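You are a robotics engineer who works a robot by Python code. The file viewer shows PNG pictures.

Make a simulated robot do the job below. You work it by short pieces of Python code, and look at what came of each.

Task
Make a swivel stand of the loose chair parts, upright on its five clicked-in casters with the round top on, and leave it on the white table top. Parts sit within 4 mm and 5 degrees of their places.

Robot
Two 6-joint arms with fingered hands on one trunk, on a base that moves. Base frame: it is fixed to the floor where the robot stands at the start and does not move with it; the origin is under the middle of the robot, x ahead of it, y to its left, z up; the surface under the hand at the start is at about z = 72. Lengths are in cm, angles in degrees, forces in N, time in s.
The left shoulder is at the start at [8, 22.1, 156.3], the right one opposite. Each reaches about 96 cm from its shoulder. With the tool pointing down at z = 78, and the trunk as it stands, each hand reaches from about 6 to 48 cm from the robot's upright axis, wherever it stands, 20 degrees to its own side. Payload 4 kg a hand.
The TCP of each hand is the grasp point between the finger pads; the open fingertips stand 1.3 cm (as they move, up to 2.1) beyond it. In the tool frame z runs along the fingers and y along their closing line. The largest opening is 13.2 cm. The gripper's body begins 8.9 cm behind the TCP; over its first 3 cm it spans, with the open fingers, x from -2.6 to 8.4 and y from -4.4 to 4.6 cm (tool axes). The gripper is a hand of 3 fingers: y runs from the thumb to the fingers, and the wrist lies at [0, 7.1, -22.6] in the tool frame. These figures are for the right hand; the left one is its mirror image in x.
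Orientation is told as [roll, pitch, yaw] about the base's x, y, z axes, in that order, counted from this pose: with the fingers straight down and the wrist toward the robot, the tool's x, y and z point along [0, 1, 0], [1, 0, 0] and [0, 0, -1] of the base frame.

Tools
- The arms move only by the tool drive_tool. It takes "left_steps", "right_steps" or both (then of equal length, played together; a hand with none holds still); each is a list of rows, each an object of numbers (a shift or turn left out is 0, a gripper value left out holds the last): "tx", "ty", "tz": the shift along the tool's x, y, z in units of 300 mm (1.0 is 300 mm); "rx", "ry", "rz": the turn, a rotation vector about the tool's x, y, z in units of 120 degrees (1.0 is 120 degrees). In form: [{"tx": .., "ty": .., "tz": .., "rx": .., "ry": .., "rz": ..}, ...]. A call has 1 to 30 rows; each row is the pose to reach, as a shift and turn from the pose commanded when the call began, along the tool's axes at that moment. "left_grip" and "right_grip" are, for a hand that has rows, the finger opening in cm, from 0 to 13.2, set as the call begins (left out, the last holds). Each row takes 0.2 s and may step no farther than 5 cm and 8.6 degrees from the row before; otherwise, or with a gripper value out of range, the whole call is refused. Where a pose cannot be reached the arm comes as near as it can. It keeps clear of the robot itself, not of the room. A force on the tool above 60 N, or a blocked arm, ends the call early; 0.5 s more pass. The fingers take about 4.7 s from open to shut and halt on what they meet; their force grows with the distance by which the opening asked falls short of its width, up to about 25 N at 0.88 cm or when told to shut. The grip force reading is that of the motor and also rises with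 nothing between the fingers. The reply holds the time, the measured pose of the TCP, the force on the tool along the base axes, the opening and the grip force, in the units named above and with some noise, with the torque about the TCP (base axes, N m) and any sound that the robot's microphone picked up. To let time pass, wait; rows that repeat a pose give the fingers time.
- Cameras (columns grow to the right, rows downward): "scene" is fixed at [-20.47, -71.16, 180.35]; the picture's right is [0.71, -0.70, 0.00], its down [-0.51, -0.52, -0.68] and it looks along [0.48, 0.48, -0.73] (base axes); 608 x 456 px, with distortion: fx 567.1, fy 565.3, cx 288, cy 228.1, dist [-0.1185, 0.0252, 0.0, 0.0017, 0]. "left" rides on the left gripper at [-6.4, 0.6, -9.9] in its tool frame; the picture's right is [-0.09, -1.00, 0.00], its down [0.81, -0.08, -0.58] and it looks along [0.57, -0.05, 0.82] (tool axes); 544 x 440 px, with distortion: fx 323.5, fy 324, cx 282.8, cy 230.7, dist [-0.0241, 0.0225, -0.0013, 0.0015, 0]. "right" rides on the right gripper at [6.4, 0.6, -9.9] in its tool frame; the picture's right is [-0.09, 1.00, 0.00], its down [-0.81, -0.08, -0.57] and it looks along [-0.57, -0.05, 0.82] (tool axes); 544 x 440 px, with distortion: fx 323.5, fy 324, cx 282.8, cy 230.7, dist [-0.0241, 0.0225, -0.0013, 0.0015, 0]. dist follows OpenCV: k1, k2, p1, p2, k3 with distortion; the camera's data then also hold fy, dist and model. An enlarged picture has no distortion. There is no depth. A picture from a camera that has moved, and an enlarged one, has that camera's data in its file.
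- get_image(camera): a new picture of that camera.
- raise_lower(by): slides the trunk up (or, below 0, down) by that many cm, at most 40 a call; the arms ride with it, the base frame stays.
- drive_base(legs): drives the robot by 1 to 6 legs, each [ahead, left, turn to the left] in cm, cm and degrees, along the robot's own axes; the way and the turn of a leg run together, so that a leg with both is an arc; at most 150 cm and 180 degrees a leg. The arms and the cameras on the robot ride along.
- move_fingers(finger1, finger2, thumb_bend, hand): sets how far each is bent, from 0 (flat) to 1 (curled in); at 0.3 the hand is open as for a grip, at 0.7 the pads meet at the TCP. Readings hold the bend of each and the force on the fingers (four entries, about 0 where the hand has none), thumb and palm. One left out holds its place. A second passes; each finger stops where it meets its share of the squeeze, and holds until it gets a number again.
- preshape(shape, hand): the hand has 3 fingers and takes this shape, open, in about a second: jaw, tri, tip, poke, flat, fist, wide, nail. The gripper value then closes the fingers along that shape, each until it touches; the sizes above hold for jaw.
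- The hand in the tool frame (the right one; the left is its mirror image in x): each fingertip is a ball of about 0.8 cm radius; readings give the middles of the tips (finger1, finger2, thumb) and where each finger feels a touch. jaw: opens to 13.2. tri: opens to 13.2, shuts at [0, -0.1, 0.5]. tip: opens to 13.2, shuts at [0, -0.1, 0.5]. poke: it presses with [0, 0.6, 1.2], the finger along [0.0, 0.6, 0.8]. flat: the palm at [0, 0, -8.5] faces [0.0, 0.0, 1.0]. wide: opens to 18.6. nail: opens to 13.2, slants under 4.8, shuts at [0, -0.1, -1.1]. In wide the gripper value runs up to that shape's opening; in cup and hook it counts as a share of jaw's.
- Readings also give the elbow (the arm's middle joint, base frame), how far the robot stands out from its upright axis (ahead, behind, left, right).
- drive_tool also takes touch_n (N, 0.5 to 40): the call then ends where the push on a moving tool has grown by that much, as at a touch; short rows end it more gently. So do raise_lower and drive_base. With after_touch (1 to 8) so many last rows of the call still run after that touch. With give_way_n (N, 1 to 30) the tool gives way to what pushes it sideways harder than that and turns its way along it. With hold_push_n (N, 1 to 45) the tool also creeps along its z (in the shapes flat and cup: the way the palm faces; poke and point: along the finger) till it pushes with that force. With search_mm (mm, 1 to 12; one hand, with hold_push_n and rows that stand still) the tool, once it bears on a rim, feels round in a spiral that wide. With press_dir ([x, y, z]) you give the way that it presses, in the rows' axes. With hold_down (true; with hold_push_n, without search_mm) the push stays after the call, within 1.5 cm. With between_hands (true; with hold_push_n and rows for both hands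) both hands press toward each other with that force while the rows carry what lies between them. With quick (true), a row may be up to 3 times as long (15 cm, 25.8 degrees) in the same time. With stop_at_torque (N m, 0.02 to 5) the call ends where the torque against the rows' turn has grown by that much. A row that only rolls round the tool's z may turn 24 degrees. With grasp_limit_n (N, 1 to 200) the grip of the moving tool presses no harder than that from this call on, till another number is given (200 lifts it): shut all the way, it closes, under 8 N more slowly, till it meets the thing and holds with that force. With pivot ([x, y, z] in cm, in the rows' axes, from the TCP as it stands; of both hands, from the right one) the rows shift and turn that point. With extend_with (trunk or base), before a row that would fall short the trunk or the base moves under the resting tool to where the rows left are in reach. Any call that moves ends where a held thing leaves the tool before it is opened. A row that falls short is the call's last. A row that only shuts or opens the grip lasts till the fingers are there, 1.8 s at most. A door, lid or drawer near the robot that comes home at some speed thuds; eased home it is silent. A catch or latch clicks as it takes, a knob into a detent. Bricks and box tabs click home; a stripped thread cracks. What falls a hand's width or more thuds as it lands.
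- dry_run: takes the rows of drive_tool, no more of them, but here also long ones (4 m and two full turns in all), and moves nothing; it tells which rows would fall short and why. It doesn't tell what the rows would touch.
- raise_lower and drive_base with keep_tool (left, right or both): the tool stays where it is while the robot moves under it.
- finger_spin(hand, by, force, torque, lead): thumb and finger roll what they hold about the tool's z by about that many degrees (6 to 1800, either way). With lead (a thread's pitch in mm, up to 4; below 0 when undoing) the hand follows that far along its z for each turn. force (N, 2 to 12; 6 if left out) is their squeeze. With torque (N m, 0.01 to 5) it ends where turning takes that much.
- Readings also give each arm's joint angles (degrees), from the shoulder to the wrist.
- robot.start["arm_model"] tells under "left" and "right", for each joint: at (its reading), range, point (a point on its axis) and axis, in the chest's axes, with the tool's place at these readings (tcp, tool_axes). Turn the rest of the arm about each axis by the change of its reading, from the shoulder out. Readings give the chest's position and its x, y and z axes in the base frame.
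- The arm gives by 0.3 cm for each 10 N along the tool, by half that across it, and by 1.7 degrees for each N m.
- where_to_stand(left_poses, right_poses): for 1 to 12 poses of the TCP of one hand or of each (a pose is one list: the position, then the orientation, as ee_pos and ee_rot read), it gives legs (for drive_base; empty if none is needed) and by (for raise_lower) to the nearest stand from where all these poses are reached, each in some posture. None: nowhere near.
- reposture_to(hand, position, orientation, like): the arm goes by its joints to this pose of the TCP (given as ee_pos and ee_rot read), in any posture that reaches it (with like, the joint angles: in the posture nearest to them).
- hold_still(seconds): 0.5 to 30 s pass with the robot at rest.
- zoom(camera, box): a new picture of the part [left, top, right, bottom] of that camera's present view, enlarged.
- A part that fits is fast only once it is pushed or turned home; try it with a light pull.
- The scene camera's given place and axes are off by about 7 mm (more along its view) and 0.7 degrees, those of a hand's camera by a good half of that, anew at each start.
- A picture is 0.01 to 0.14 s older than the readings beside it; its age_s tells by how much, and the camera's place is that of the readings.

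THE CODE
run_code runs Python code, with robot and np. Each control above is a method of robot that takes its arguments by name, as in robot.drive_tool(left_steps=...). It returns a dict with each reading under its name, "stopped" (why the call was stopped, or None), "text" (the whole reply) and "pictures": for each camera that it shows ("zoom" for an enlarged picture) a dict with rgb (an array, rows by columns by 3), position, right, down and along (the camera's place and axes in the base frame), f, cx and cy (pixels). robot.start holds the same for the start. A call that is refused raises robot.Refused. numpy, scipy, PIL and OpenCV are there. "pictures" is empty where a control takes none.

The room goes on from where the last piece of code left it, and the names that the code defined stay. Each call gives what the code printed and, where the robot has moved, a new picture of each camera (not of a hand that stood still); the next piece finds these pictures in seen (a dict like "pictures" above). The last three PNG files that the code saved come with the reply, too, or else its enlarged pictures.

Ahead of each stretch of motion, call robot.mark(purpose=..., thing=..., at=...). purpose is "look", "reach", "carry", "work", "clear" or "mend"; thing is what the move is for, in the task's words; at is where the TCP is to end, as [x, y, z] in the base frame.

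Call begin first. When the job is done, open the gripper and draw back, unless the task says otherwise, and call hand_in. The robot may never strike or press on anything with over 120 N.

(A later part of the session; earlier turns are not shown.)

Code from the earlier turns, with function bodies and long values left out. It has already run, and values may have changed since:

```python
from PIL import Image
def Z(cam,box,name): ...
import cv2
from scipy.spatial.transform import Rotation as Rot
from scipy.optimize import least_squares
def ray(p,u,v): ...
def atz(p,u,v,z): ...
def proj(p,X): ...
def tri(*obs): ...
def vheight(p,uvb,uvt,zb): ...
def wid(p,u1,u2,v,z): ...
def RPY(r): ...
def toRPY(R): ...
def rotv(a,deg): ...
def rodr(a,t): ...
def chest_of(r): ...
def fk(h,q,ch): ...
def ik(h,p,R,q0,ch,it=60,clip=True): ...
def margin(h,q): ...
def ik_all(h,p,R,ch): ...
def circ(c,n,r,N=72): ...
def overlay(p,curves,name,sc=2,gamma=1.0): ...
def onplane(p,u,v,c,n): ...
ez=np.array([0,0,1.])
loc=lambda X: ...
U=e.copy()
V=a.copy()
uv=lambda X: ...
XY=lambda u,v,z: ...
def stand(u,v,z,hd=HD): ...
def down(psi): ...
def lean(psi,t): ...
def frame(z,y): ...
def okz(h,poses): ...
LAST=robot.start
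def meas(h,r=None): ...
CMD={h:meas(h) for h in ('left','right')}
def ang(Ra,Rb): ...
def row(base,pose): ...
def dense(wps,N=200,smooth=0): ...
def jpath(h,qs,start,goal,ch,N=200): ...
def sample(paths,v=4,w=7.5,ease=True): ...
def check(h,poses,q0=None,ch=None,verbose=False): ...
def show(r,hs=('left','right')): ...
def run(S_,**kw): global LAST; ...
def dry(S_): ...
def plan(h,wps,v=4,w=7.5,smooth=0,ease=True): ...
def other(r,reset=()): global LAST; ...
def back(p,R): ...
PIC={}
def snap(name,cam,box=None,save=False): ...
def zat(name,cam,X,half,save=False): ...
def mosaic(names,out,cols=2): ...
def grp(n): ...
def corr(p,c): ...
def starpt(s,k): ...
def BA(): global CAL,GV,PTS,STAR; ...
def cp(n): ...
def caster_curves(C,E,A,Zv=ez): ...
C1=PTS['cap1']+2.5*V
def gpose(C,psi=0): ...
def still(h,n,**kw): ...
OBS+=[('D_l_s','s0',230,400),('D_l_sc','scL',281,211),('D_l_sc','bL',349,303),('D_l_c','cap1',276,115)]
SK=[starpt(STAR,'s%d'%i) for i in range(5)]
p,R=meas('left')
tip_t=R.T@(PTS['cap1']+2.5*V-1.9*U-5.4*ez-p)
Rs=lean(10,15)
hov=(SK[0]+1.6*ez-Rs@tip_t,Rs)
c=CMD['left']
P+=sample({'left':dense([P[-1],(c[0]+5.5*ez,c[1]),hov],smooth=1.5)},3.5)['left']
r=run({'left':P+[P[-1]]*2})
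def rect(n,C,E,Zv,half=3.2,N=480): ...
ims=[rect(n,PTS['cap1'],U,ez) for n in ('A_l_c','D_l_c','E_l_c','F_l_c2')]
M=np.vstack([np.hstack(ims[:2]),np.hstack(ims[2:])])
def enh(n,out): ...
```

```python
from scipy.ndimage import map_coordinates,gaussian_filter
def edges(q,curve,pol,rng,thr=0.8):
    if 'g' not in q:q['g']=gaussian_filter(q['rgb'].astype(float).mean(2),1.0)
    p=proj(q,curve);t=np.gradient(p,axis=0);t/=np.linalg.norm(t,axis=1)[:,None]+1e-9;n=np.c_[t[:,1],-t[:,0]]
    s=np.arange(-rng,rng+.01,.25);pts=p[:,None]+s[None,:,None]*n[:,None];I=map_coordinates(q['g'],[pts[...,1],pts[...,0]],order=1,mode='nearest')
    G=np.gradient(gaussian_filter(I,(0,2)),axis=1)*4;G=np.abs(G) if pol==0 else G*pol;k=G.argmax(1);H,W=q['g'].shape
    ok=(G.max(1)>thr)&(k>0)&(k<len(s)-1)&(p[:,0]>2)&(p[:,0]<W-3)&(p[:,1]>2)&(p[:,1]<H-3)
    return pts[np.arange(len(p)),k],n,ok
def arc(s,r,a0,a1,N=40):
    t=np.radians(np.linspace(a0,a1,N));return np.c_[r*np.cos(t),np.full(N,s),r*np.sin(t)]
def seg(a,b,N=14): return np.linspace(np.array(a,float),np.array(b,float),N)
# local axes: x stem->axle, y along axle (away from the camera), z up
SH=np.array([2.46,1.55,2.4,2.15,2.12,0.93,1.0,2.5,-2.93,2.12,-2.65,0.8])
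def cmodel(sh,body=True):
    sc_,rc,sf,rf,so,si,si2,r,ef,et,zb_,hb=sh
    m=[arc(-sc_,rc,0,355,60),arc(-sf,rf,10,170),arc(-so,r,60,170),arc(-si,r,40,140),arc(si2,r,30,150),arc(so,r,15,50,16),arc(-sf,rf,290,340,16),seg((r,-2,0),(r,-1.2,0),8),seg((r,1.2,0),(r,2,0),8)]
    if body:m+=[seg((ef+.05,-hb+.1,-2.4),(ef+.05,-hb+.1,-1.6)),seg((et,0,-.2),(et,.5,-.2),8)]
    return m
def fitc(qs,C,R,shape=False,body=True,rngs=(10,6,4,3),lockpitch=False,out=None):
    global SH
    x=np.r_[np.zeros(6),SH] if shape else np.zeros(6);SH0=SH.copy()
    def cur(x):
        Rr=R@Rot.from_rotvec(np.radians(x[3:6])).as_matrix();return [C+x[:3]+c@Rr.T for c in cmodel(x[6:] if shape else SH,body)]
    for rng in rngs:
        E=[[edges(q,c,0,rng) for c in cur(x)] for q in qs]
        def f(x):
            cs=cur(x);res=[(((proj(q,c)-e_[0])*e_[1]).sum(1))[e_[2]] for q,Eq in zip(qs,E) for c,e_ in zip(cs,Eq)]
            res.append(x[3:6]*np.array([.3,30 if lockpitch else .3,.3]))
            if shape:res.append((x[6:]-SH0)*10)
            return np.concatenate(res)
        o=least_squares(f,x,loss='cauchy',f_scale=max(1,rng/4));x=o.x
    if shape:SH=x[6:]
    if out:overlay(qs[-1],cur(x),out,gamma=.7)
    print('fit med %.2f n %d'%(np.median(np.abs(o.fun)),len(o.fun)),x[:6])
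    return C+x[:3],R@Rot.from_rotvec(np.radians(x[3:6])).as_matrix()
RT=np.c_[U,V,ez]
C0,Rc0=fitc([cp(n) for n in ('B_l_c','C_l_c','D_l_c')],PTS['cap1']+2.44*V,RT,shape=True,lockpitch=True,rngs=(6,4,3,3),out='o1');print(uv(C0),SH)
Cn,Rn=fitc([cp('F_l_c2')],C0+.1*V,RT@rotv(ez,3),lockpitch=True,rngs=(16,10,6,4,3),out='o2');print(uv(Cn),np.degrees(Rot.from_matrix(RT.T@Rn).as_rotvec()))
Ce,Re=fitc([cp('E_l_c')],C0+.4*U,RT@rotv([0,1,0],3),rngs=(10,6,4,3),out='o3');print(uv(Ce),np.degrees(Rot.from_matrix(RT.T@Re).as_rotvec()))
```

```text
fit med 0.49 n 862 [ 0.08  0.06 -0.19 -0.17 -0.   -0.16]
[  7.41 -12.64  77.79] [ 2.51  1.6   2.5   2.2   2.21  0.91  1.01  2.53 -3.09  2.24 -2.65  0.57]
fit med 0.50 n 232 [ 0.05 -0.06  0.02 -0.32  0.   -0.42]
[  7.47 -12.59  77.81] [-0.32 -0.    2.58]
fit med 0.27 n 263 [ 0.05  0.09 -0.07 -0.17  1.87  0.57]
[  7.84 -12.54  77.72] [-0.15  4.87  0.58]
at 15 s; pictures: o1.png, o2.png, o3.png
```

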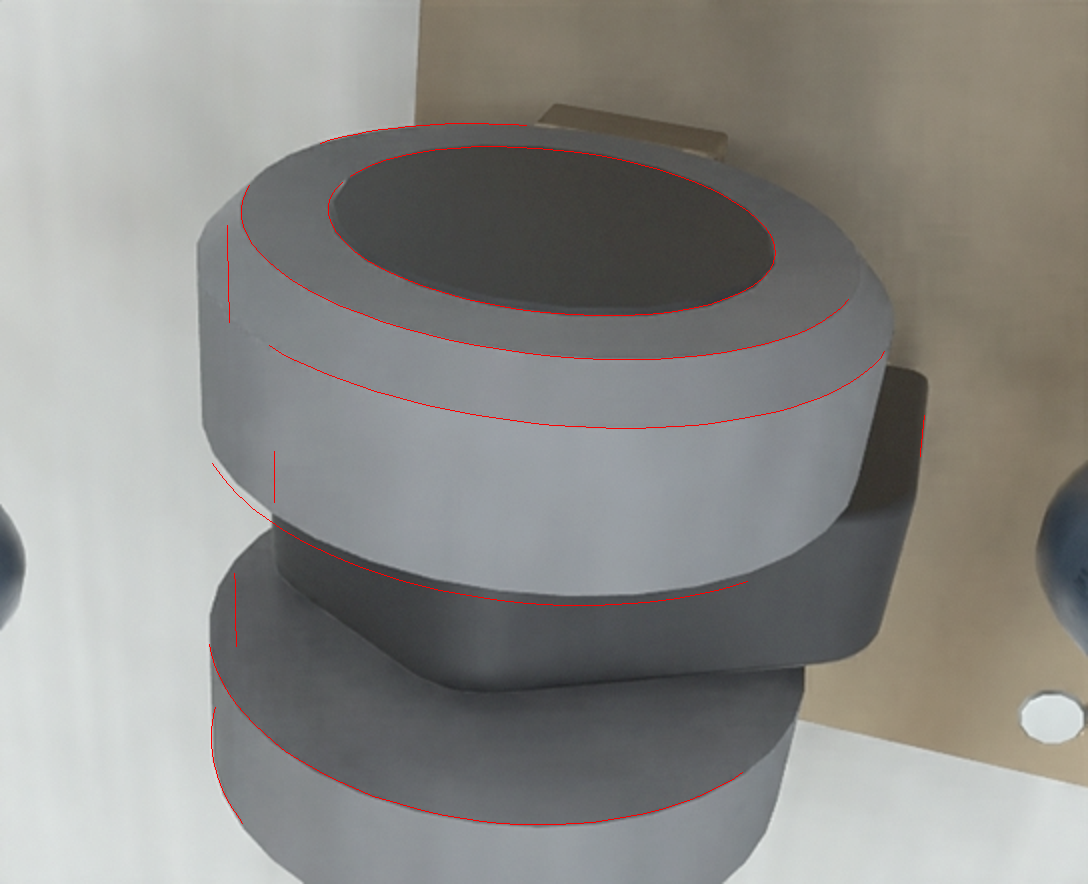

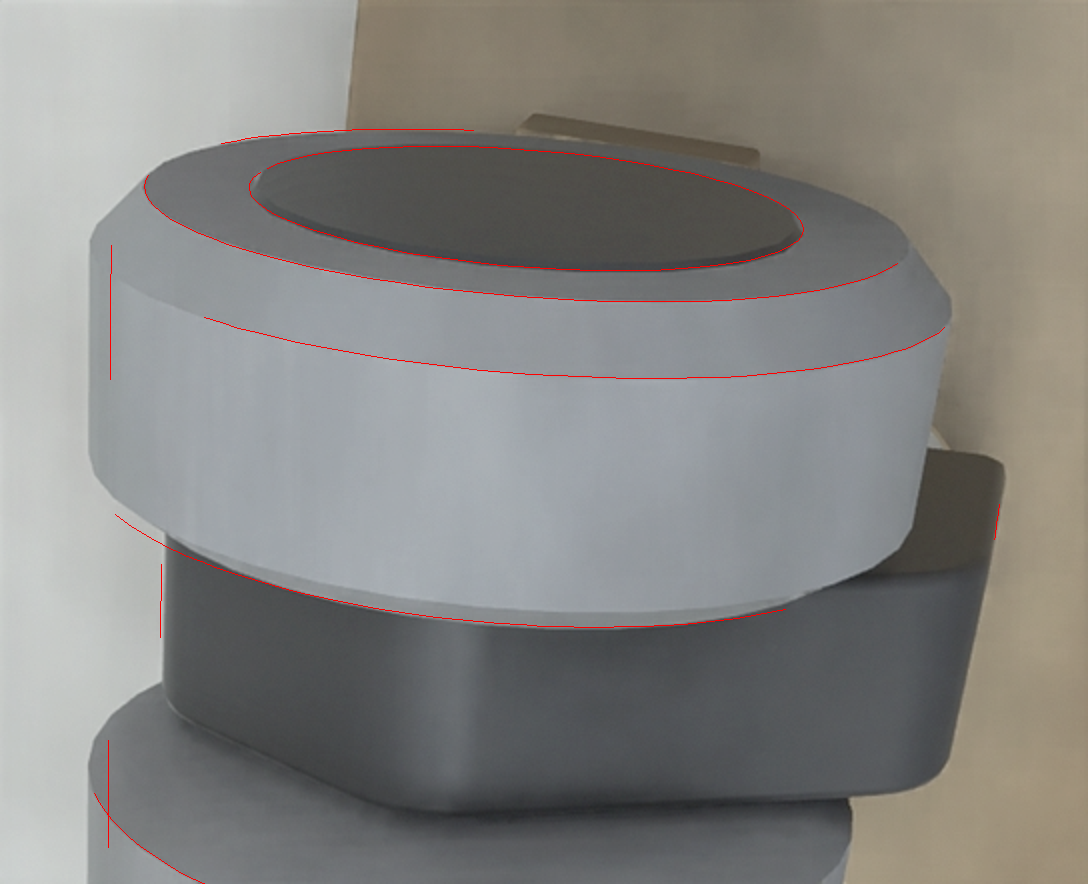

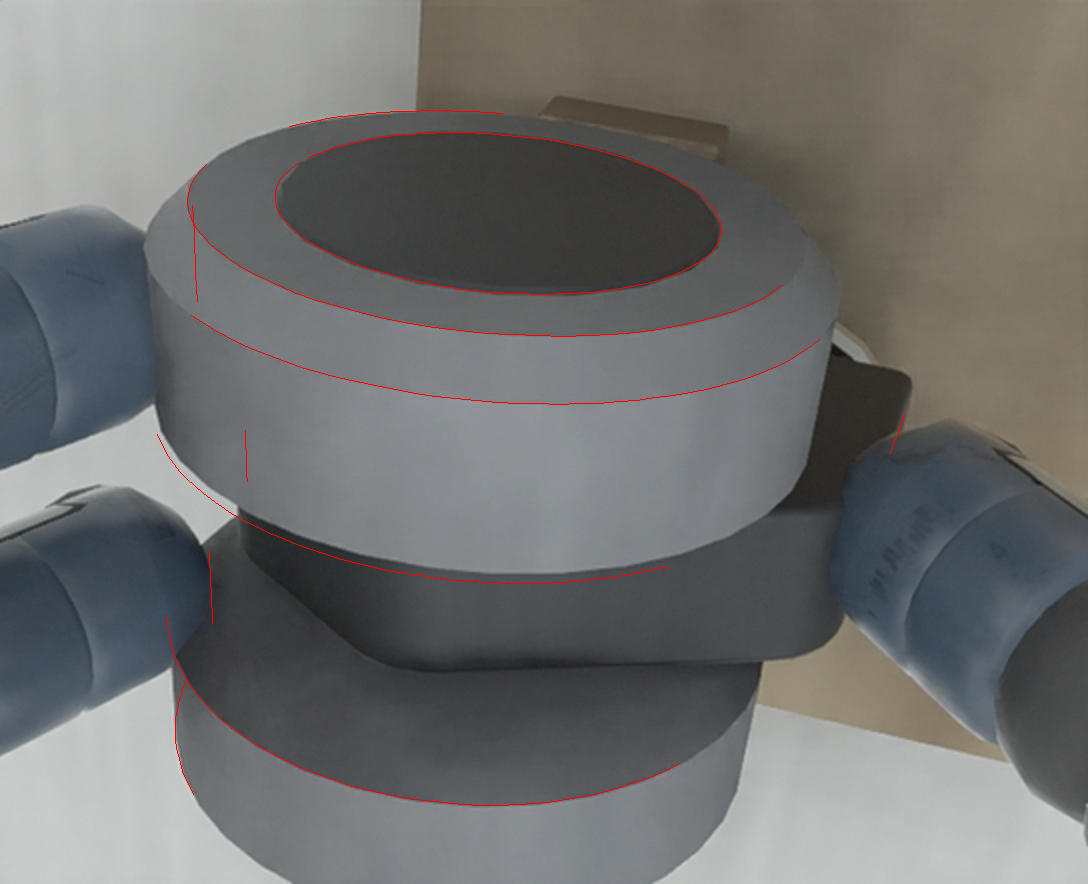

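```python
def cmodel(sh,body=True):
    sc_,rc,sf,rf,so,si,si2,r,ef,et,zb_,hb=sh
    m=[arc(-sc_,rc,0,355,60),arc(-sf,rf,10,170),arc(-so,r,60,170),arc(si2,r,30,150),arc(so,r,35,130,30),arc(-sf,rf,290,340,16)]
    if body:m+=[seg((ef+.05,-hb+.1,-2.4),(ef+.05,-hb+.1,-1.9),8),seg((et,.75,-.2),(et,1.2,-.2),8)]
    return m
def gpose(C,psi=0):
    Q=rotv(ez,psi);return C-.73*Q@U+.15*Q@V-.55*ez,lean(psi,15)
ERR=np.array([.03,-.08,.05])
g=gpose(Cn,2);g=(g[0]-ERR,g[1])
robot.mark(purpose='mend',thing='first caster',at=list(g[0]))
P=plan('left',[(g[0]+5.5*ez,g[1])],v=.2)['left'];P+=sample({'left':dense([P[-1],g])},1.6)['left'];print(len(P))
r=run({'left':P},left_grip=7.6)
BOX=[160,95,410,330]
def inhand(name,C,R,**k):
    snap(name,'left',BOX);Cc,Rc=fitc([cp(name)],C,R,out='o1',**k);p,Rh=meas('left')
    print('caster',uv(Cc),'rot',np.degrees(Rot.from_matrix(RT.T@Rc).as_rotvec()),'in tool',Rh.T@(Cc-p));return Cc,Rc
Cg,Rg=inhand('G_l_c',Cn,Rn)
```

```text
12
t 18.1 stopped: None chest [12.85, 8.44, 149.94]
left pos [35.66 -0.78 77.19] uv [  6.53 -12.47  77.19] rot [0.1, -15.0, -14.0] err [-0.18 -0.03 -0.02] 0.12 
   F [-0.8, -0.2, 0.3] T [0.01, 0.01, 0.03] w 7.51 gf 0.0 ff [0.1, 0.0, 0.0, 0.0, 0.0, 0.0] 
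   tips [[-1.17, 4.6, 0.56], [1.23, 4.59, 0.51], [-0.06, -4.72, 0.42]] q [-54.5, -9.4, 0.0, 86.5, 20.7, -91.2, 54.9]
  + left joints allow a turn about the tool's z of [240.0, -90.0]
fit med 0.26 n 244 [ 0.14  0.   -0.07  0.21 -0.13 -0.08]
caster [  7.61 -12.55  77.74] rot [-0.1  -0.13  2.5 ] in tool [-0.11  1.18 -0.25]
at 18 s; pictures: scene, left, o1.png
```

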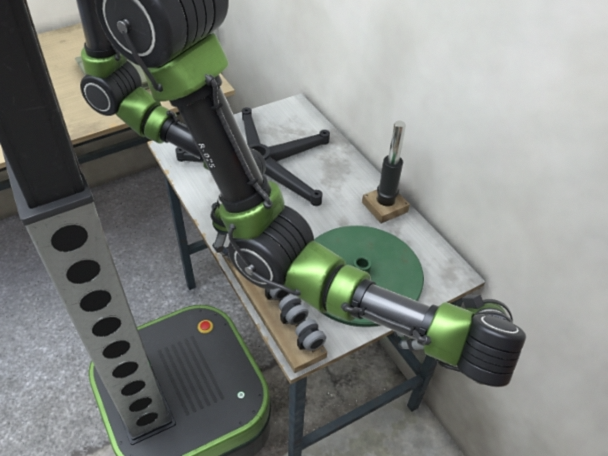

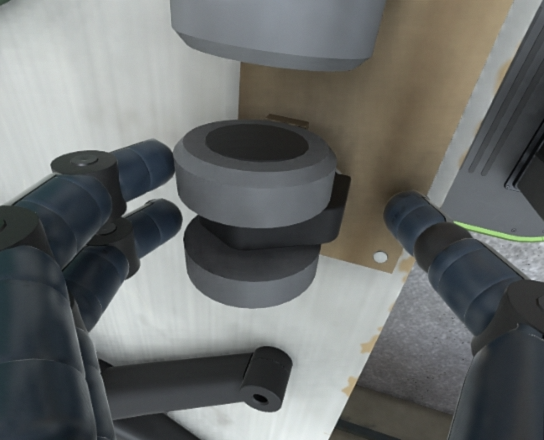

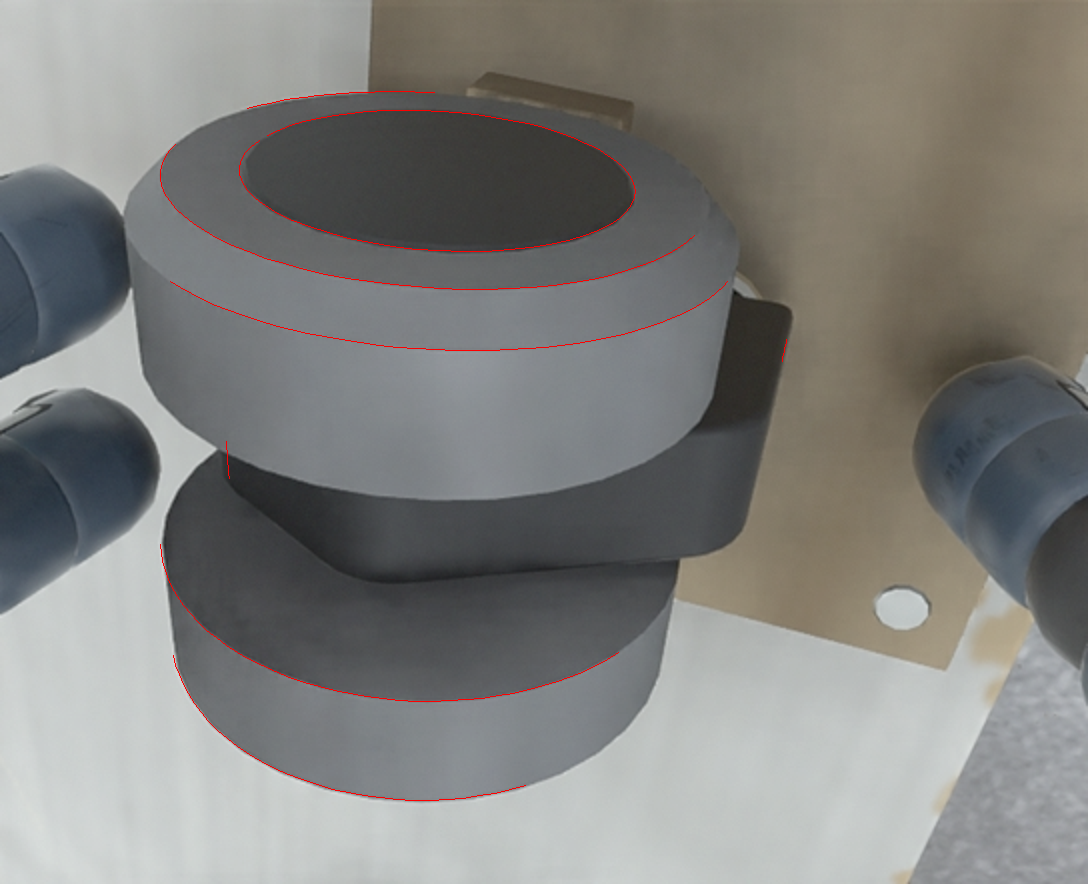

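```python
c=CMD['left'];g=(c[0]+.42*U+.03*V,c[1])
r=run({'left':[g,g,g,g]},left_grip=4.0)
Cg,Rg=inhand('H_l_c',Cg,Rg)
```

```text
t 19.5 stopped: None chest [12.84, 8.42, 149.92]
left pos [35.97 -0.51 76.8 ] uv [  6.75 -12.12  76.8 ] rot [0.3, -14.0, -14.1] err [-0.28  0.33 -0.41] 1.05 
   F [-5.6, 2.1, -5.0] T [0.13, 0.46, 0.01] w 4.81 gf 24.1 ff [10.3, 10.5, 0.0, 0.0, 26.1, 0.1] 
   tips [[-1.18, 3.01, 0.44], [1.16, 3.03, 0.58], [0.01, -3.34, 0.29]] q [-53.5, -8.7, 0.0, 85.0, 21.1, -91.5, 53.7]
  + left_mean force [-3.68, 0.81, -1.34]
  + left_touch [[-1.07, 2.39, 0.29], [1.2, 2.53, 0.17], [0.0, -2.71, 0.31]]
  + right_mean force [-0.11, -0.16, -0.2]
  + left joints allow a turn about the tool's z of [240.0, -90.0]
fit med 1.05 n 104 [ -0.04  -0.1    0.04  -0.35 -12.06   1.4 ]
caster [  7.6  -12.65  77.78] rot [ -0.19 -12.2    3.9 ] in tool [-0.55  1.04 -0.75]
at 20 s; pictures: scene, left, o1.png
```

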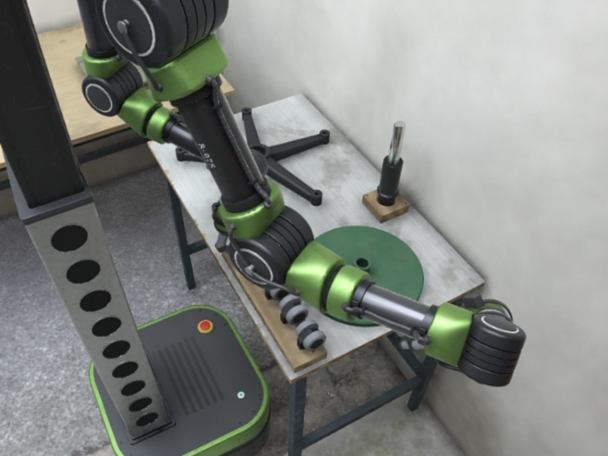

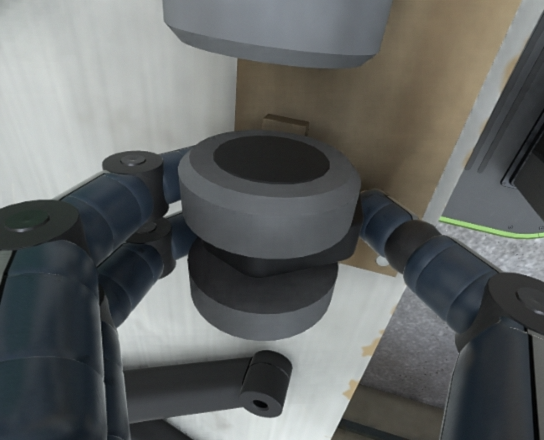

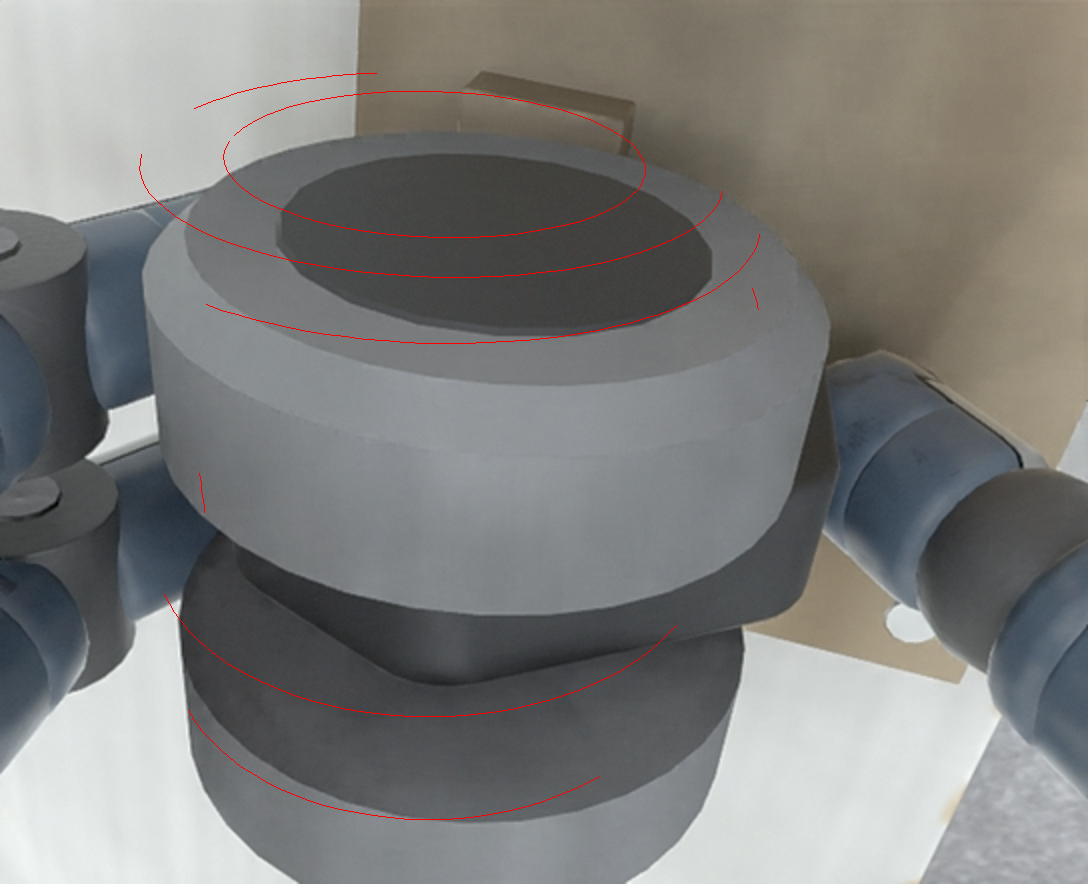

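```python
def autofit(name,C,R,out='o1'):
    q=cp(name);im=gaussian_filter(q['rgb'].astype(float).mean(2),1.5);G=np.hypot(*np.gradient(im));G=np.minimum(G,3);best=[]
    M=np.vstack(cmodel(SH,False));Gs=gaussian_filter(G,2.5)
    for d in np.stack(np.meshgrid(*[np.arange(-.9,.91,.15)]*3),-1).reshape(-1,3):
        p=proj(q,C+d+M@R.T);best.append((map_coordinates(Gs,[p[:,1],p[:,0]],order=1).mean(),tuple(d)))
    C=C+np.array(max(best)[1])
    C,R=fitc([q],C,R,body=False,lockpitch=True,out=out);return C,R
def body_curves(C,R):
    return [C+np.array([(x,s,z) for x,z in [(-3.04,-2.65),(-3.04,-.45),(0.25,1.45),(2.24,0)]])@R.T for s in (-.65,.65)]
snap('H_l_c2','left',BOX)
Ch,Rh_=autofit('H_l_c2',C0,RT);print(uv(Ch),np.degrees(Rot.from_matrix(RT.T@Rh_).as_rotvec()))
overlay(cp('H_l_c2'),[Ch+c@Rh_.T for c in cmodel(SH,False)]+body_curves(Ch,Rh_@rotv([0,1,0],-8)),'o1',gamma=.6)
Cg,Rg=fitc([cp('G_l_c')],Cn,Rn)
overlay(cp('G_l_c'),body_curves(Cg,Rg),'o2',gamma=.6)
ims=[rect(n,C-2.51*R[:,1],R[:,0],R[:,2],2.6,600) for n,C,R in (('G_l_c',Cg,Rg),('H_l_c2',Ch,Rh_))]
Image.fromarray((255*(np.hstack(ims)/255.)**.6).astype(np.uint8)).save('m1.png')
print(PIC['H_l_c']['position'],PIC['H_l_c2']['position'],PIC['G_l_c']['position'])
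```

```text
fit med 0.26 n 208 [-0.01  0.04 -0.12 -0.29  0.    1.57]
[  7.02 -12.4   78.42] [-0.29  0.    1.57]
fit med 0.26 n 244 [ 0.14  0.   -0.07  0.21 -0.13 -0.08]
[32.59 -6.38 86.52] [32.59 -6.38 86.52] [32.23 -6.48 86.9 ]
at 20 s; pictures: o1.png, o2.png, m1.png
```

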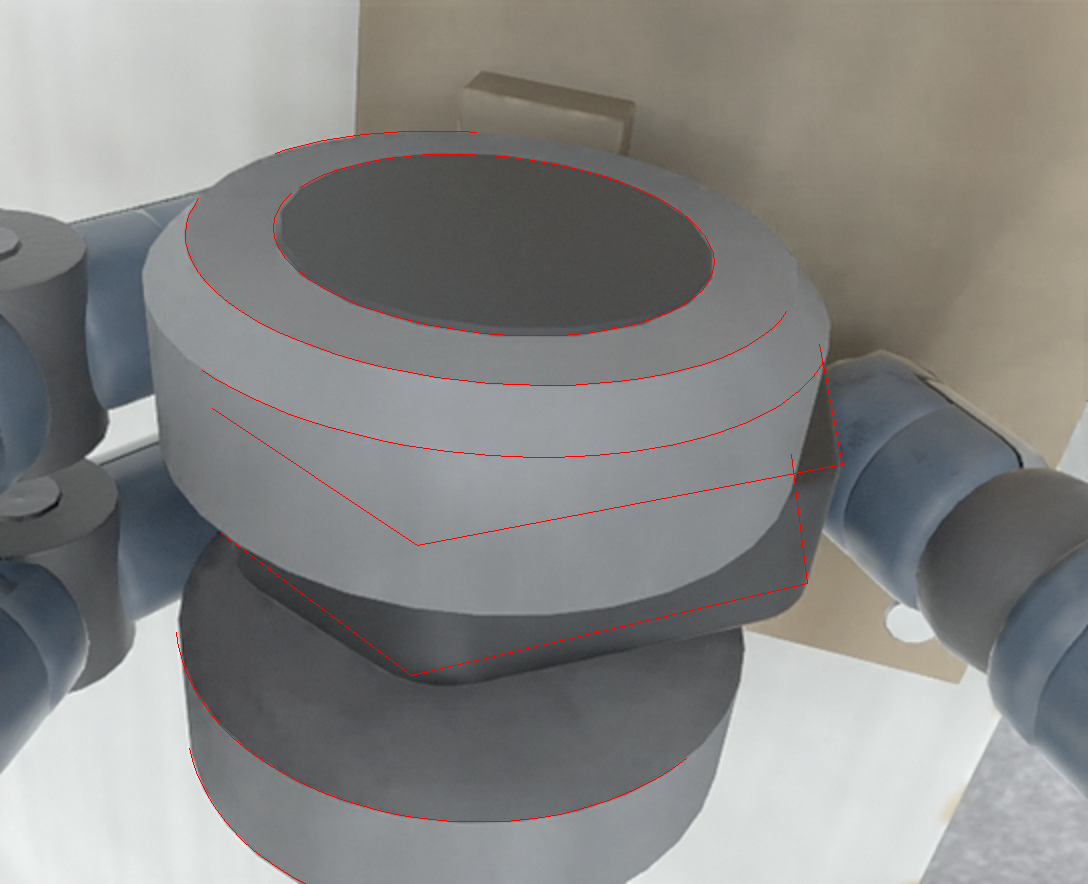

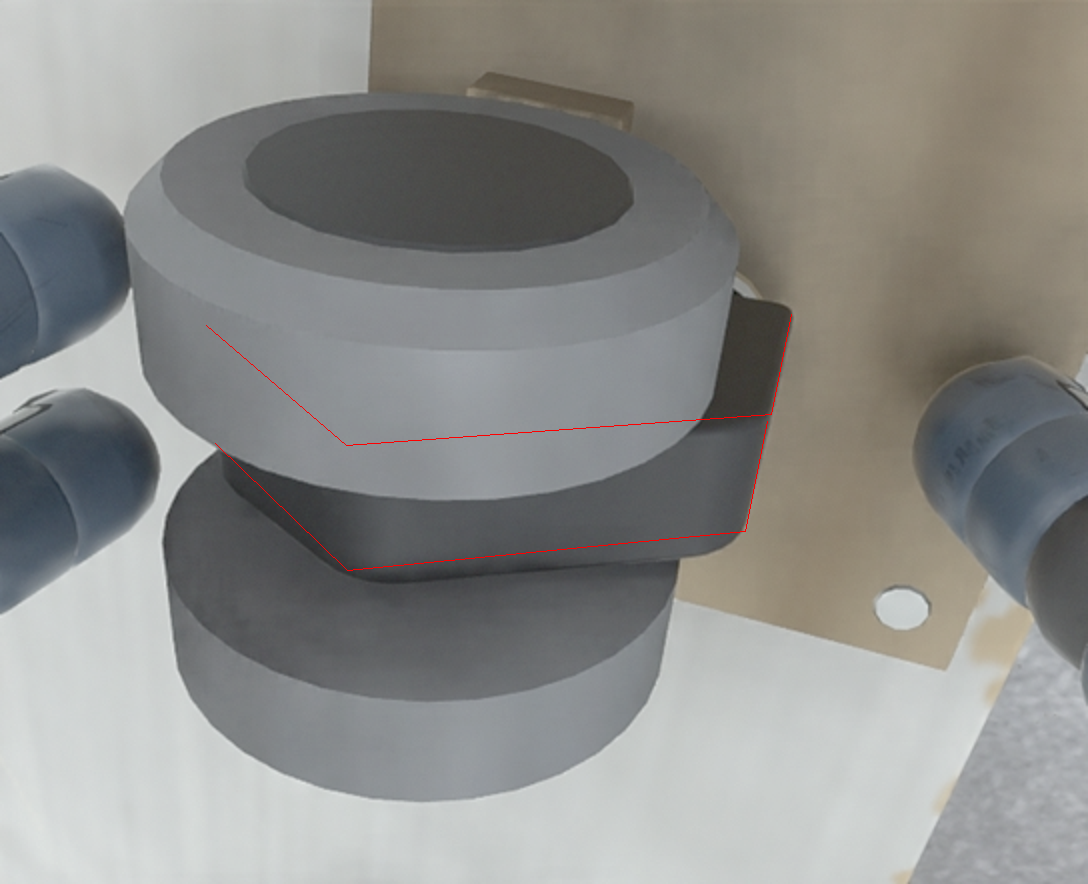

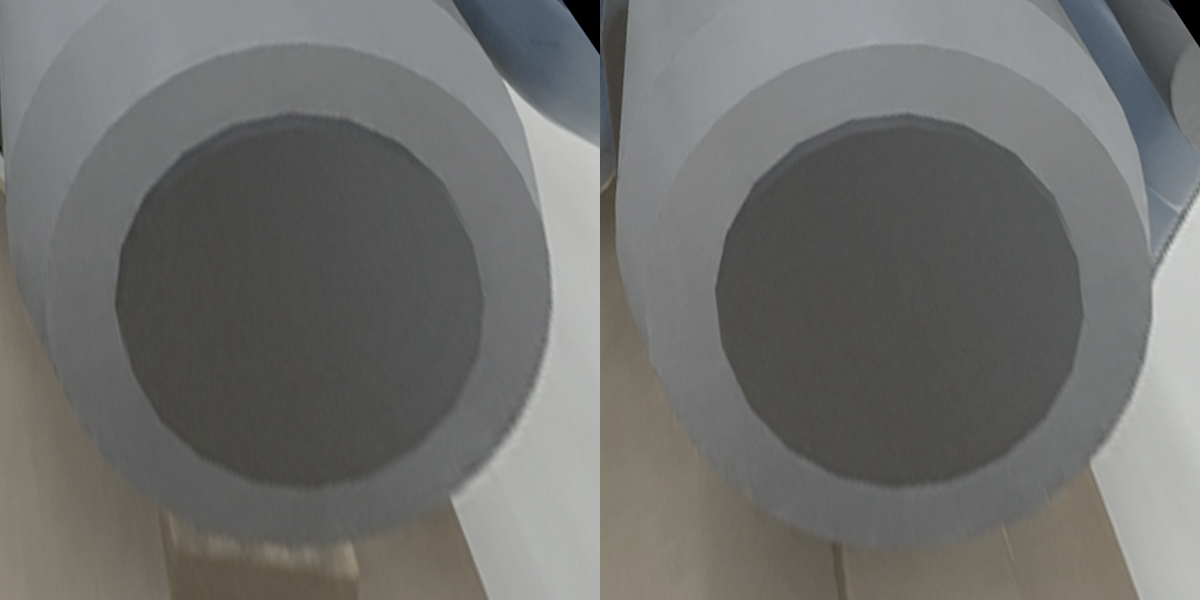

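```python
snap('C_r_c5','right',[360,35,452,110]);snap('C_r_c4','right',[345,85,437,160])
C5=PTS['cap5']+2.51*V
poly=[(-3.04,-2.65),(-3.04,-.45),(0.0,1.45),(2.24,0),(2.24,-1),(2.24,-2)]
cs=[C5+np.array([(x,s,z) for x,z in poly])@RT.T for s in (.7,)]+[[C5+RT@[2.24,.7,z]] for z in (0,-1,-2)]
overlay(cp('C_r_c5'),cs,'o1',gamma=.45);overlay(cp('C_r_c5'),[],'o2',gamma=.45)
im=PIC['A_r']['rgb'][0:110,320:440];Image.fromarray((255*(im/255.)**.5).astype(np.uint8)).resize((960,880),Image.BICUBIC).save('o3.png')
```

```text
at 20 s; pictures: o1.png, o2.png, o3.png
```

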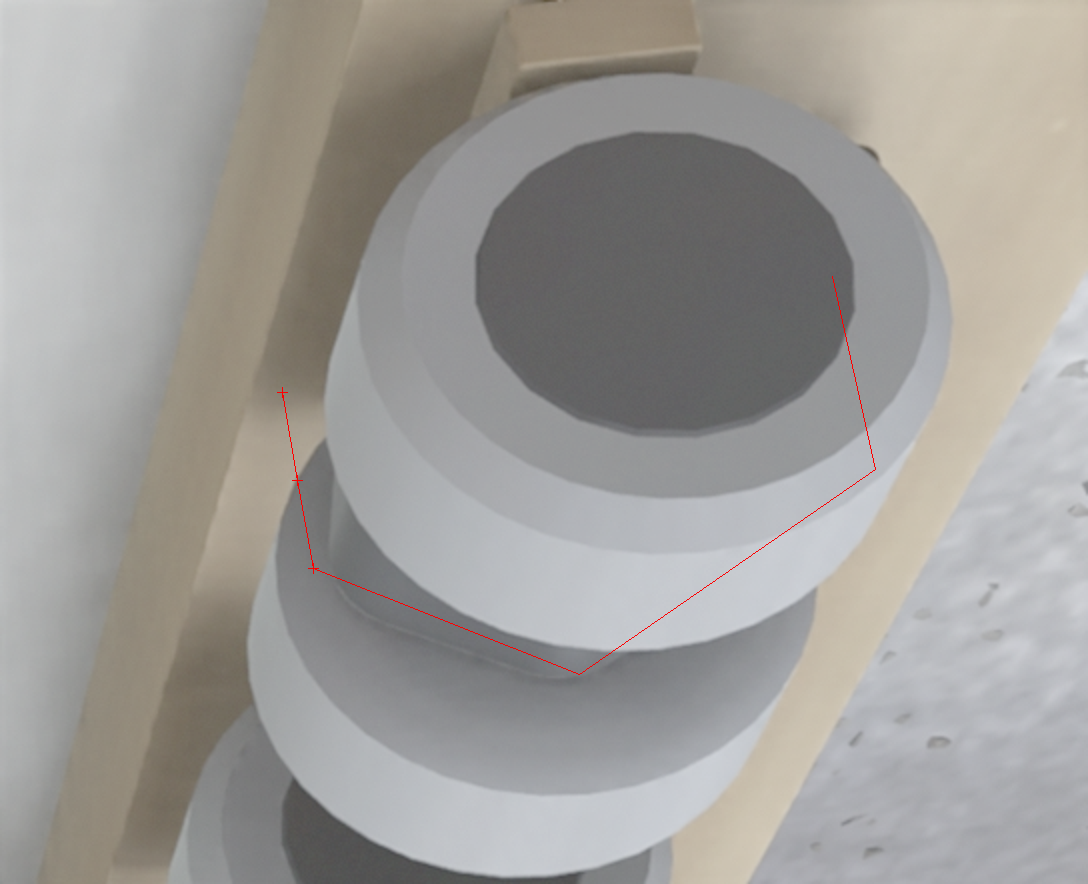

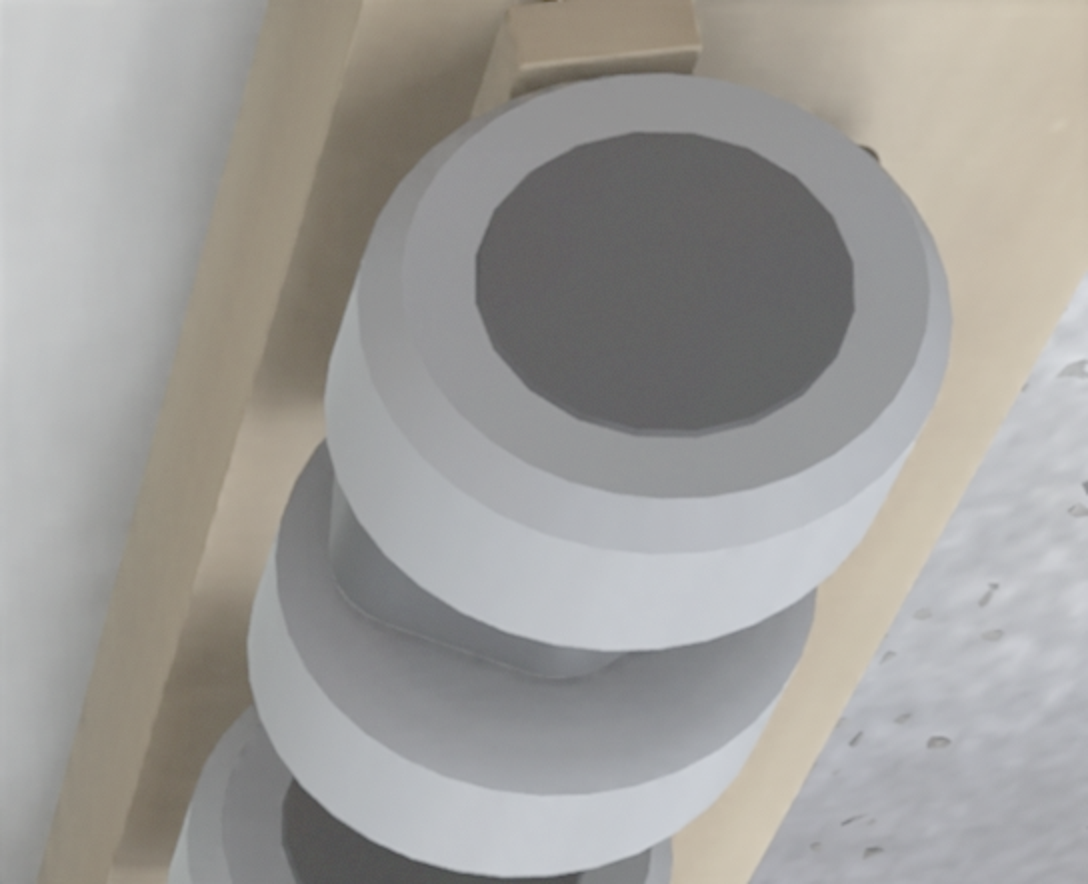

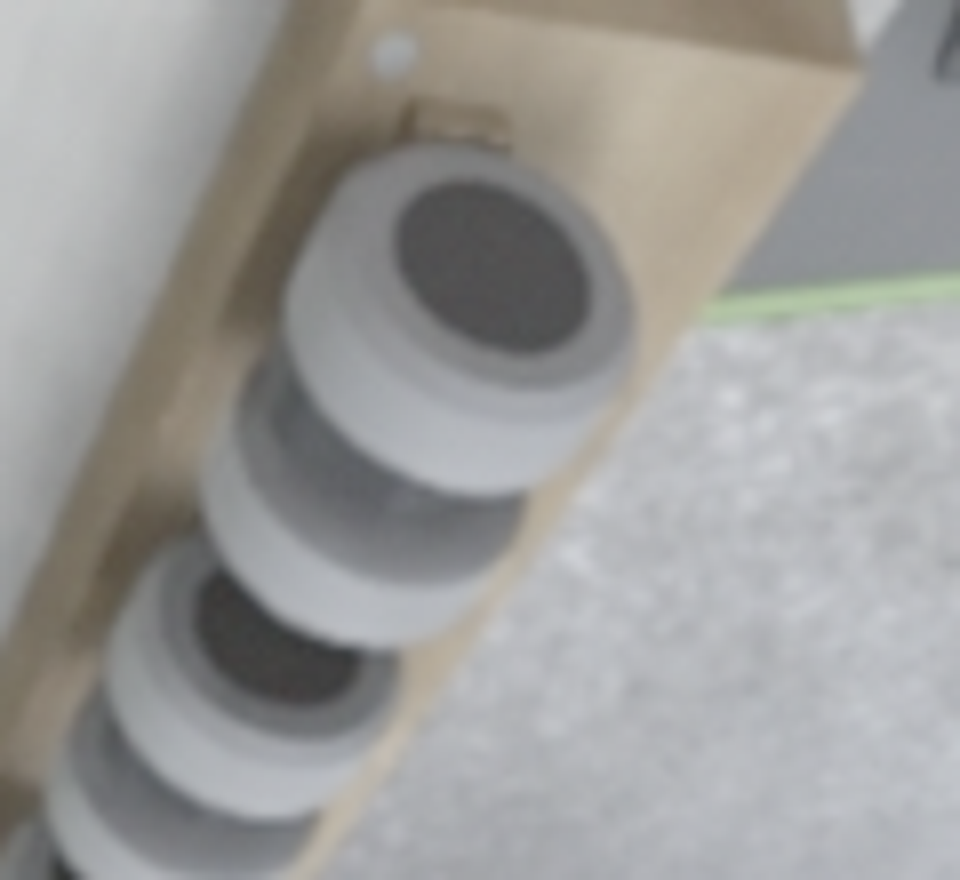

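```python
def gpose(C,psi=0):
    Q=rotv(ez,psi);return C-.45*Q@U-.75*ez,down(psi+180)
g=gpose(C0,1);hov=(g[0]+6.5*ez,g[1]);ch=chest_of(LAST)
c=CMD['left'];up=(c[0]+6.5*ez,c[1])
Pa=[c]*5+plan('left',[up],v=2.5)['left'];qa=check('left',Pa)
qb=ik_all('left',*hov,ch)[0];print(qb)
Pb=sample({'left':jpath('left',[qa,qb],up,hov,ch)},4,8.2)['left'];check('left',Pb,qa)
print(np.array([uv(p) for p,R in Pb])[::3], min((p+R@[0,y,1.4])[2] for p,R in Pb for y in (-5,5)))
robot.mark(purpose='mend',thing='first caster',at=list(g[0]))
r=run({'left':Pa[:5]},left_grip=8.0)
snap('I_l_c','left',BOX);Ci,Ri=autofit('I_l_c',C0,RT);print(uv(Ci))
```

```text
left rows 10 margin 13 err 0.01 maxstep 4 end q [ -53.  -11.    0.   99.   21. -102.   57.]
[ -67.53  -16.17    0.    101.12  -38.82  -72.74 -103.05]
left rows 25 margin 14 err 0.00 maxstep 7 end q [ -68.  -16.    0.  101.  -39.  -73. -103.]
[[  7.44 -12.75  83.67]
 [  9.04 -15.38  83.76]
 [  9.39 -17.83  84.16]
 [  8.62 -19.45  84.44]
 [  7.26 -19.91  84.35]
 [  5.99 -19.14  83.93]
 [  5.39 -17.27  83.42]
 [  5.86 -14.69  83.23]
 [  6.96 -12.65  83.54]] 80.28973724021265
t 22.9 stopped: None chest [12.86, 8.48, 149.9]
left pos [35.77 -0.68 76.83] uv [  6.6  -12.34  76.83] rot [0.3, -12.4, -14.2] err [-0.48  0.16 -0.38] 2.63 
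   F [4.9, 0.0, 9.1] T [0.08, 0.38, -0.07] w 8.15 gf 0.1 ff [0.0, 0.0, 0.0, 0.0, 10.9, 0.0] 
   tips [[-1.19, 4.76, 0.48], [1.2, 4.89, 0.48], [0.07, -5.01, 0.4]] q [-52.7, -8.1, 0.0, 84.5, 22.2, -93.0, 53.0]
  + left_mean force [1.77, -0.42, 4.58]
  + left_touch [None, None, [-0.31, -5.48, 1.26]]
  + right_mean force [-0.12, 0.06, 0.0]
  + left joints allow a turn about the tool's z of [240.0, -90.0]
fit med 0.26 n 225 [-0.11 -0.02  0.06 -0.14  0.    2.15]
[  7.41 -12.51  77.71]
at 23 s; pictures: scene, left, o1.png
```

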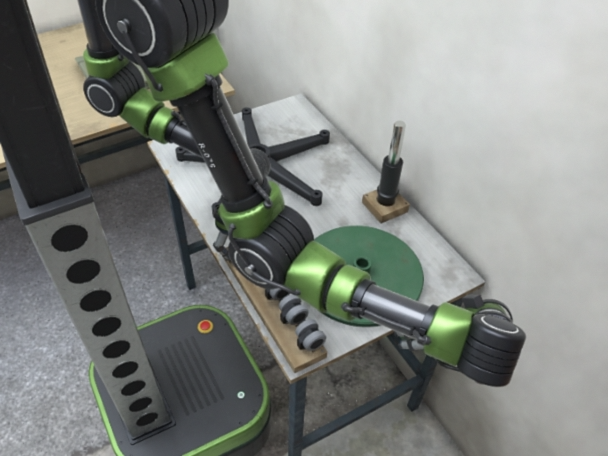

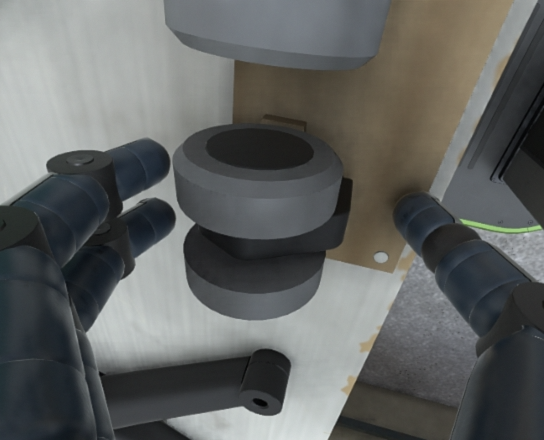

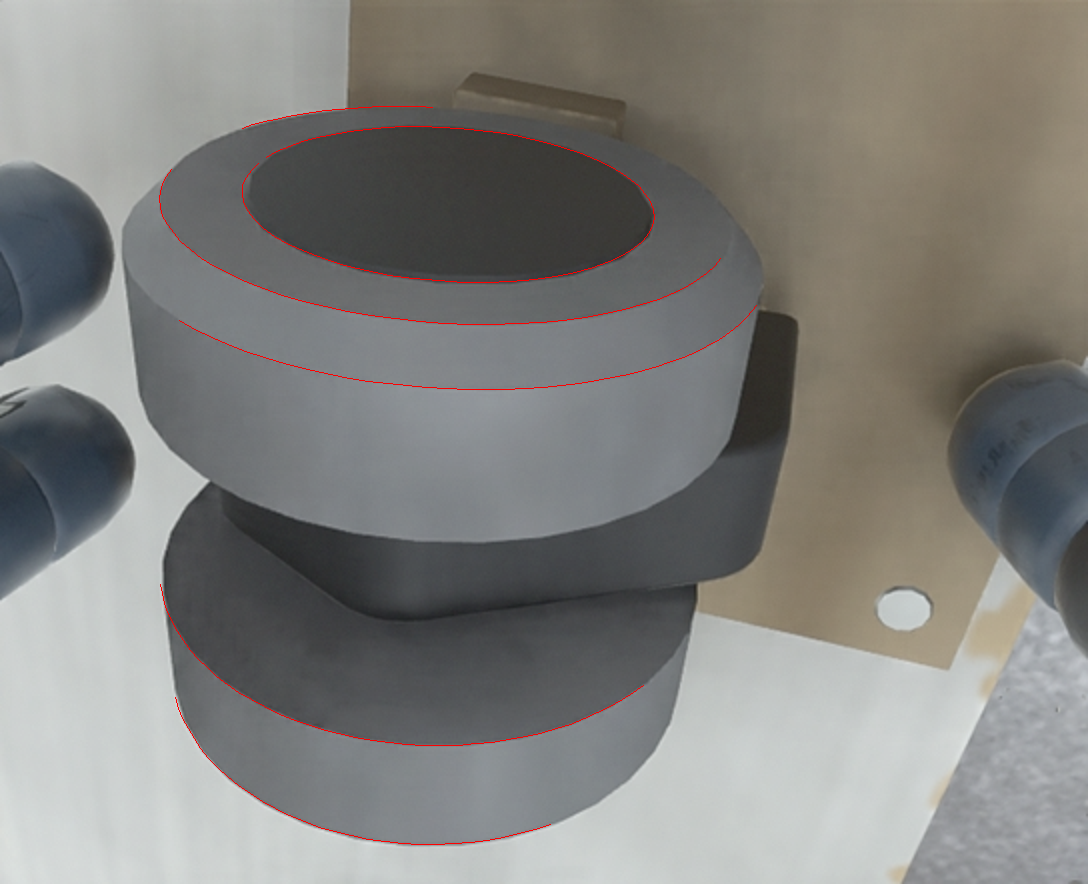

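```python
import re,ast
def getcmd(h,verbose=True):
    rng=np.random.default_rng(1);T=np.array(LAST[h+'_fingertips']);A=[];B=[]
    for k in range(6):
        d=np.eye(3)[k%3]*(40 if k<3 else -40)+rng.uniform(-1,1,3)
        o=robot.dry_run(**{h+'_steps':[dict(tx=d[0]/30,ty=d[1]/30,tz=d[2]/30)]})
        m=re.search(h+r' fingertips at the last pose.*?: (\[\[.*?\]\])',o['text']);A.append(T.mean(0)+d);B.append(np.mean(ast.literal_eval(m.group(1)),0))
    A=np.array(A);B=np.array(B);R=Rot.align_vectors(B-B.mean(0),A-A.mean(0))[0].as_matrix();p=B.mean(0)-R@A.mean(0)
    if verbose:print('cmd',p,toRPY(R),'vs tracked',p-CMD[h][0],round(ang(R,CMD[h][1]),2),'meas-cmd',meas(h)[0]-p,round(ang(R,meas(h)[1]),2),'res',np.abs(A@R.T+p-B).max().round(2))
    return p,R
getcmd('left');getcmd('right');print(LAST['text'])
```

```text
cmd [36.24 -0.86 77.17] [  0.03 -15.07 -13.95] vs tracked [-0.01 -0.02 -0.04] 0.09 meas-cmd [-0.47  0.18 -0.34] 2.69 res 0.02
cmd [ 35.96 -51.35  98.71] [-39.62   0.11 163.7 ] vs tracked [ 0.08 -0.01  0.01] 0.21 meas-cmd [-0.06 -0.01 -0.06] 0.23 res 0.02
t: 22.9
left_ee_pos: [35.77, -0.68, 76.83]
left_ee_rot: [0.3, -12.4, -14.2]
left_force: [4.9, 0.0, 9.1]
left_mean force: [1.77, -0.42, 4.58]
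left_wrist_torque: [0.08, 0.38, -0.07]
left_gripper_width: 8.15
left_gripper_force: 0.1
left_shape: jaw
left_bend: [0.46, 0.46, 0.45]
left_finger forces: [0.0, 0.0, 0.0, 0.0, 10.9, 0.0]
left_fingertips: [[-1.19, 4.76, 0.48], [1.2, 4.89, 0.48], [0.07, -5.01, 0.4]]
left_touch: [-, -, [-0.31, -5.48, 1.26]]
left_joint angles: [-52.7, -8.1, 0.0, 84.5, 22.2, -93.0, 53.0]
left_elbow: [26.25, 29.16, 111.89]
right_ee_pos: [35.9, -51.36, 98.65]
right_ee_rot: [-39.8, 0.0, 163.6]
right_force: [1.1, -0.7, -0.3]
right_mean force: [-0.12, 0.06, 0.0]
right_wrist_torque: [-0.03, 0.02, 0.02]
right_gripper_width: 13.19
right_gripper_force: 0.0
right_shape: jaw
right_bend: [0.3, 0.3, 0.3]
right_finger forces: [0.0, 0.1, 0.0, 0.0, 0.0, 0.1]
right_fingertips: [[1.12, 7.42, 0.55], [-1.18, 7.38, 0.49], [-0.05, -7.51, 0.35]]
right_joint angles: [61.0, 17.7, 0.0, 80.1, 54.6, -101.3, 143.6]
right_elbow: [17.62, -29.8, 115.33]
left joints allow a turn about the tool's z of: [240.0, -90.0]
trunk travel left (down, up): [-75.1, 8.9]
robot x, y, heading: [13.45, 8.92, -16.4]
stands out: [47.8, 29.0, 31.9, 71.9]
chest position: [12.86, 8.48, 149.9]
chest axes: [[0.9591, -0.2831, -0.0015], [0.2831, 0.9591, 0.0012], [0.0011, -0.0015, 1.0]]
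at 23 s; pictures: scene
```

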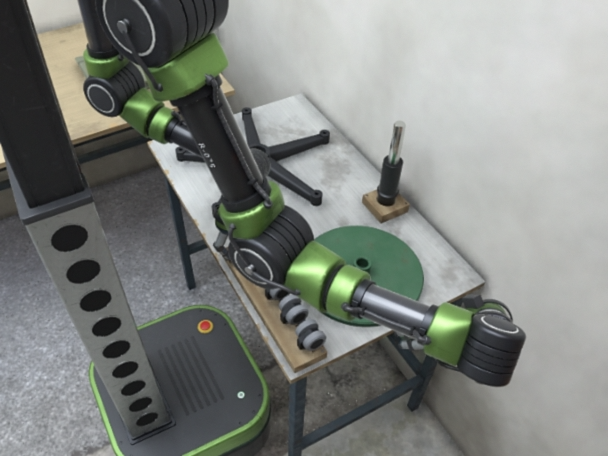

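```python
g=gpose(Ci,2);hov=(g[0]+7*ez,g[1])
c=CMD['left'];up=(c[0]+7*ez+.3*U,c[1])
Pa=plan('left',[up],v=2.5)['left'];qa=check('left',Pa);qb=ik_all('left',*hov,ch)[0]
Pb=sample({'left':jpath('left',[qa,qb],up,hov,ch)},4,8.3)['left'];check('left',Pb,qa)
r=run({'left':Pa+Pb});getcmd('left')
snap('J_l','left');zat('J_l_c','left',Ci,85)
Cj,Rj=fitc([cp('J_l_c')],Ci,Ri@np.diag([1,-1,1]),lockpitch=True,rngs=(24,16,10,6,4,3),out='o1');print(uv(Cj))
```

```text
left rows 5 margin 12 err 0.01 maxstep 4 end q [ -52.  -11.    0.   99.   21. -103.   57.]
left rows 25 margin 13 err 0.00 maxstep 7 end q [ -68.  -16.    0.  102.  -39.  -74. -103.]
t 29.4 stopped: None chest [12.81, 8.48, 149.9]
left pos [36.04 -1.03 83.97] uv [  6.96 -12.61  83.97] rot [-0.2, -0.2, 166.1] err [-0.02 -0.08  0.01] 0.28 
   F [0.3, 0.4, -0.5] T [0.0, 0.02, 0.0] w 8.13 gf 0.0 ff [0.1, 0.0, 0.0, 0.1, 0.1, 0.1] 
   tips [[-1.19, 4.76, 0.48], [1.2, 4.89, 0.48], [0.06, -4.98, 0.47]] q [-68.3, -16.3, 0.0, 102.2, -39.0, -74.7, -102.4]
  + left joints allow a turn about the tool's z of [50.0, -70.0]
cmd [36.05 -0.93 83.93] [ -0.04   0.1  166.08] vs tracked [-0.01  0.02 -0.02] 0.11 meas-cmd [-0.01 -0.1   0.04] 0.34 res 0.05
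fit med 1.14 n 83 [-0.01  0.39  1.58  5.14  0.    0.14]
[  7.3  -12.14  79.29]
at 29 s; pictures: scene, left, o1.png
```

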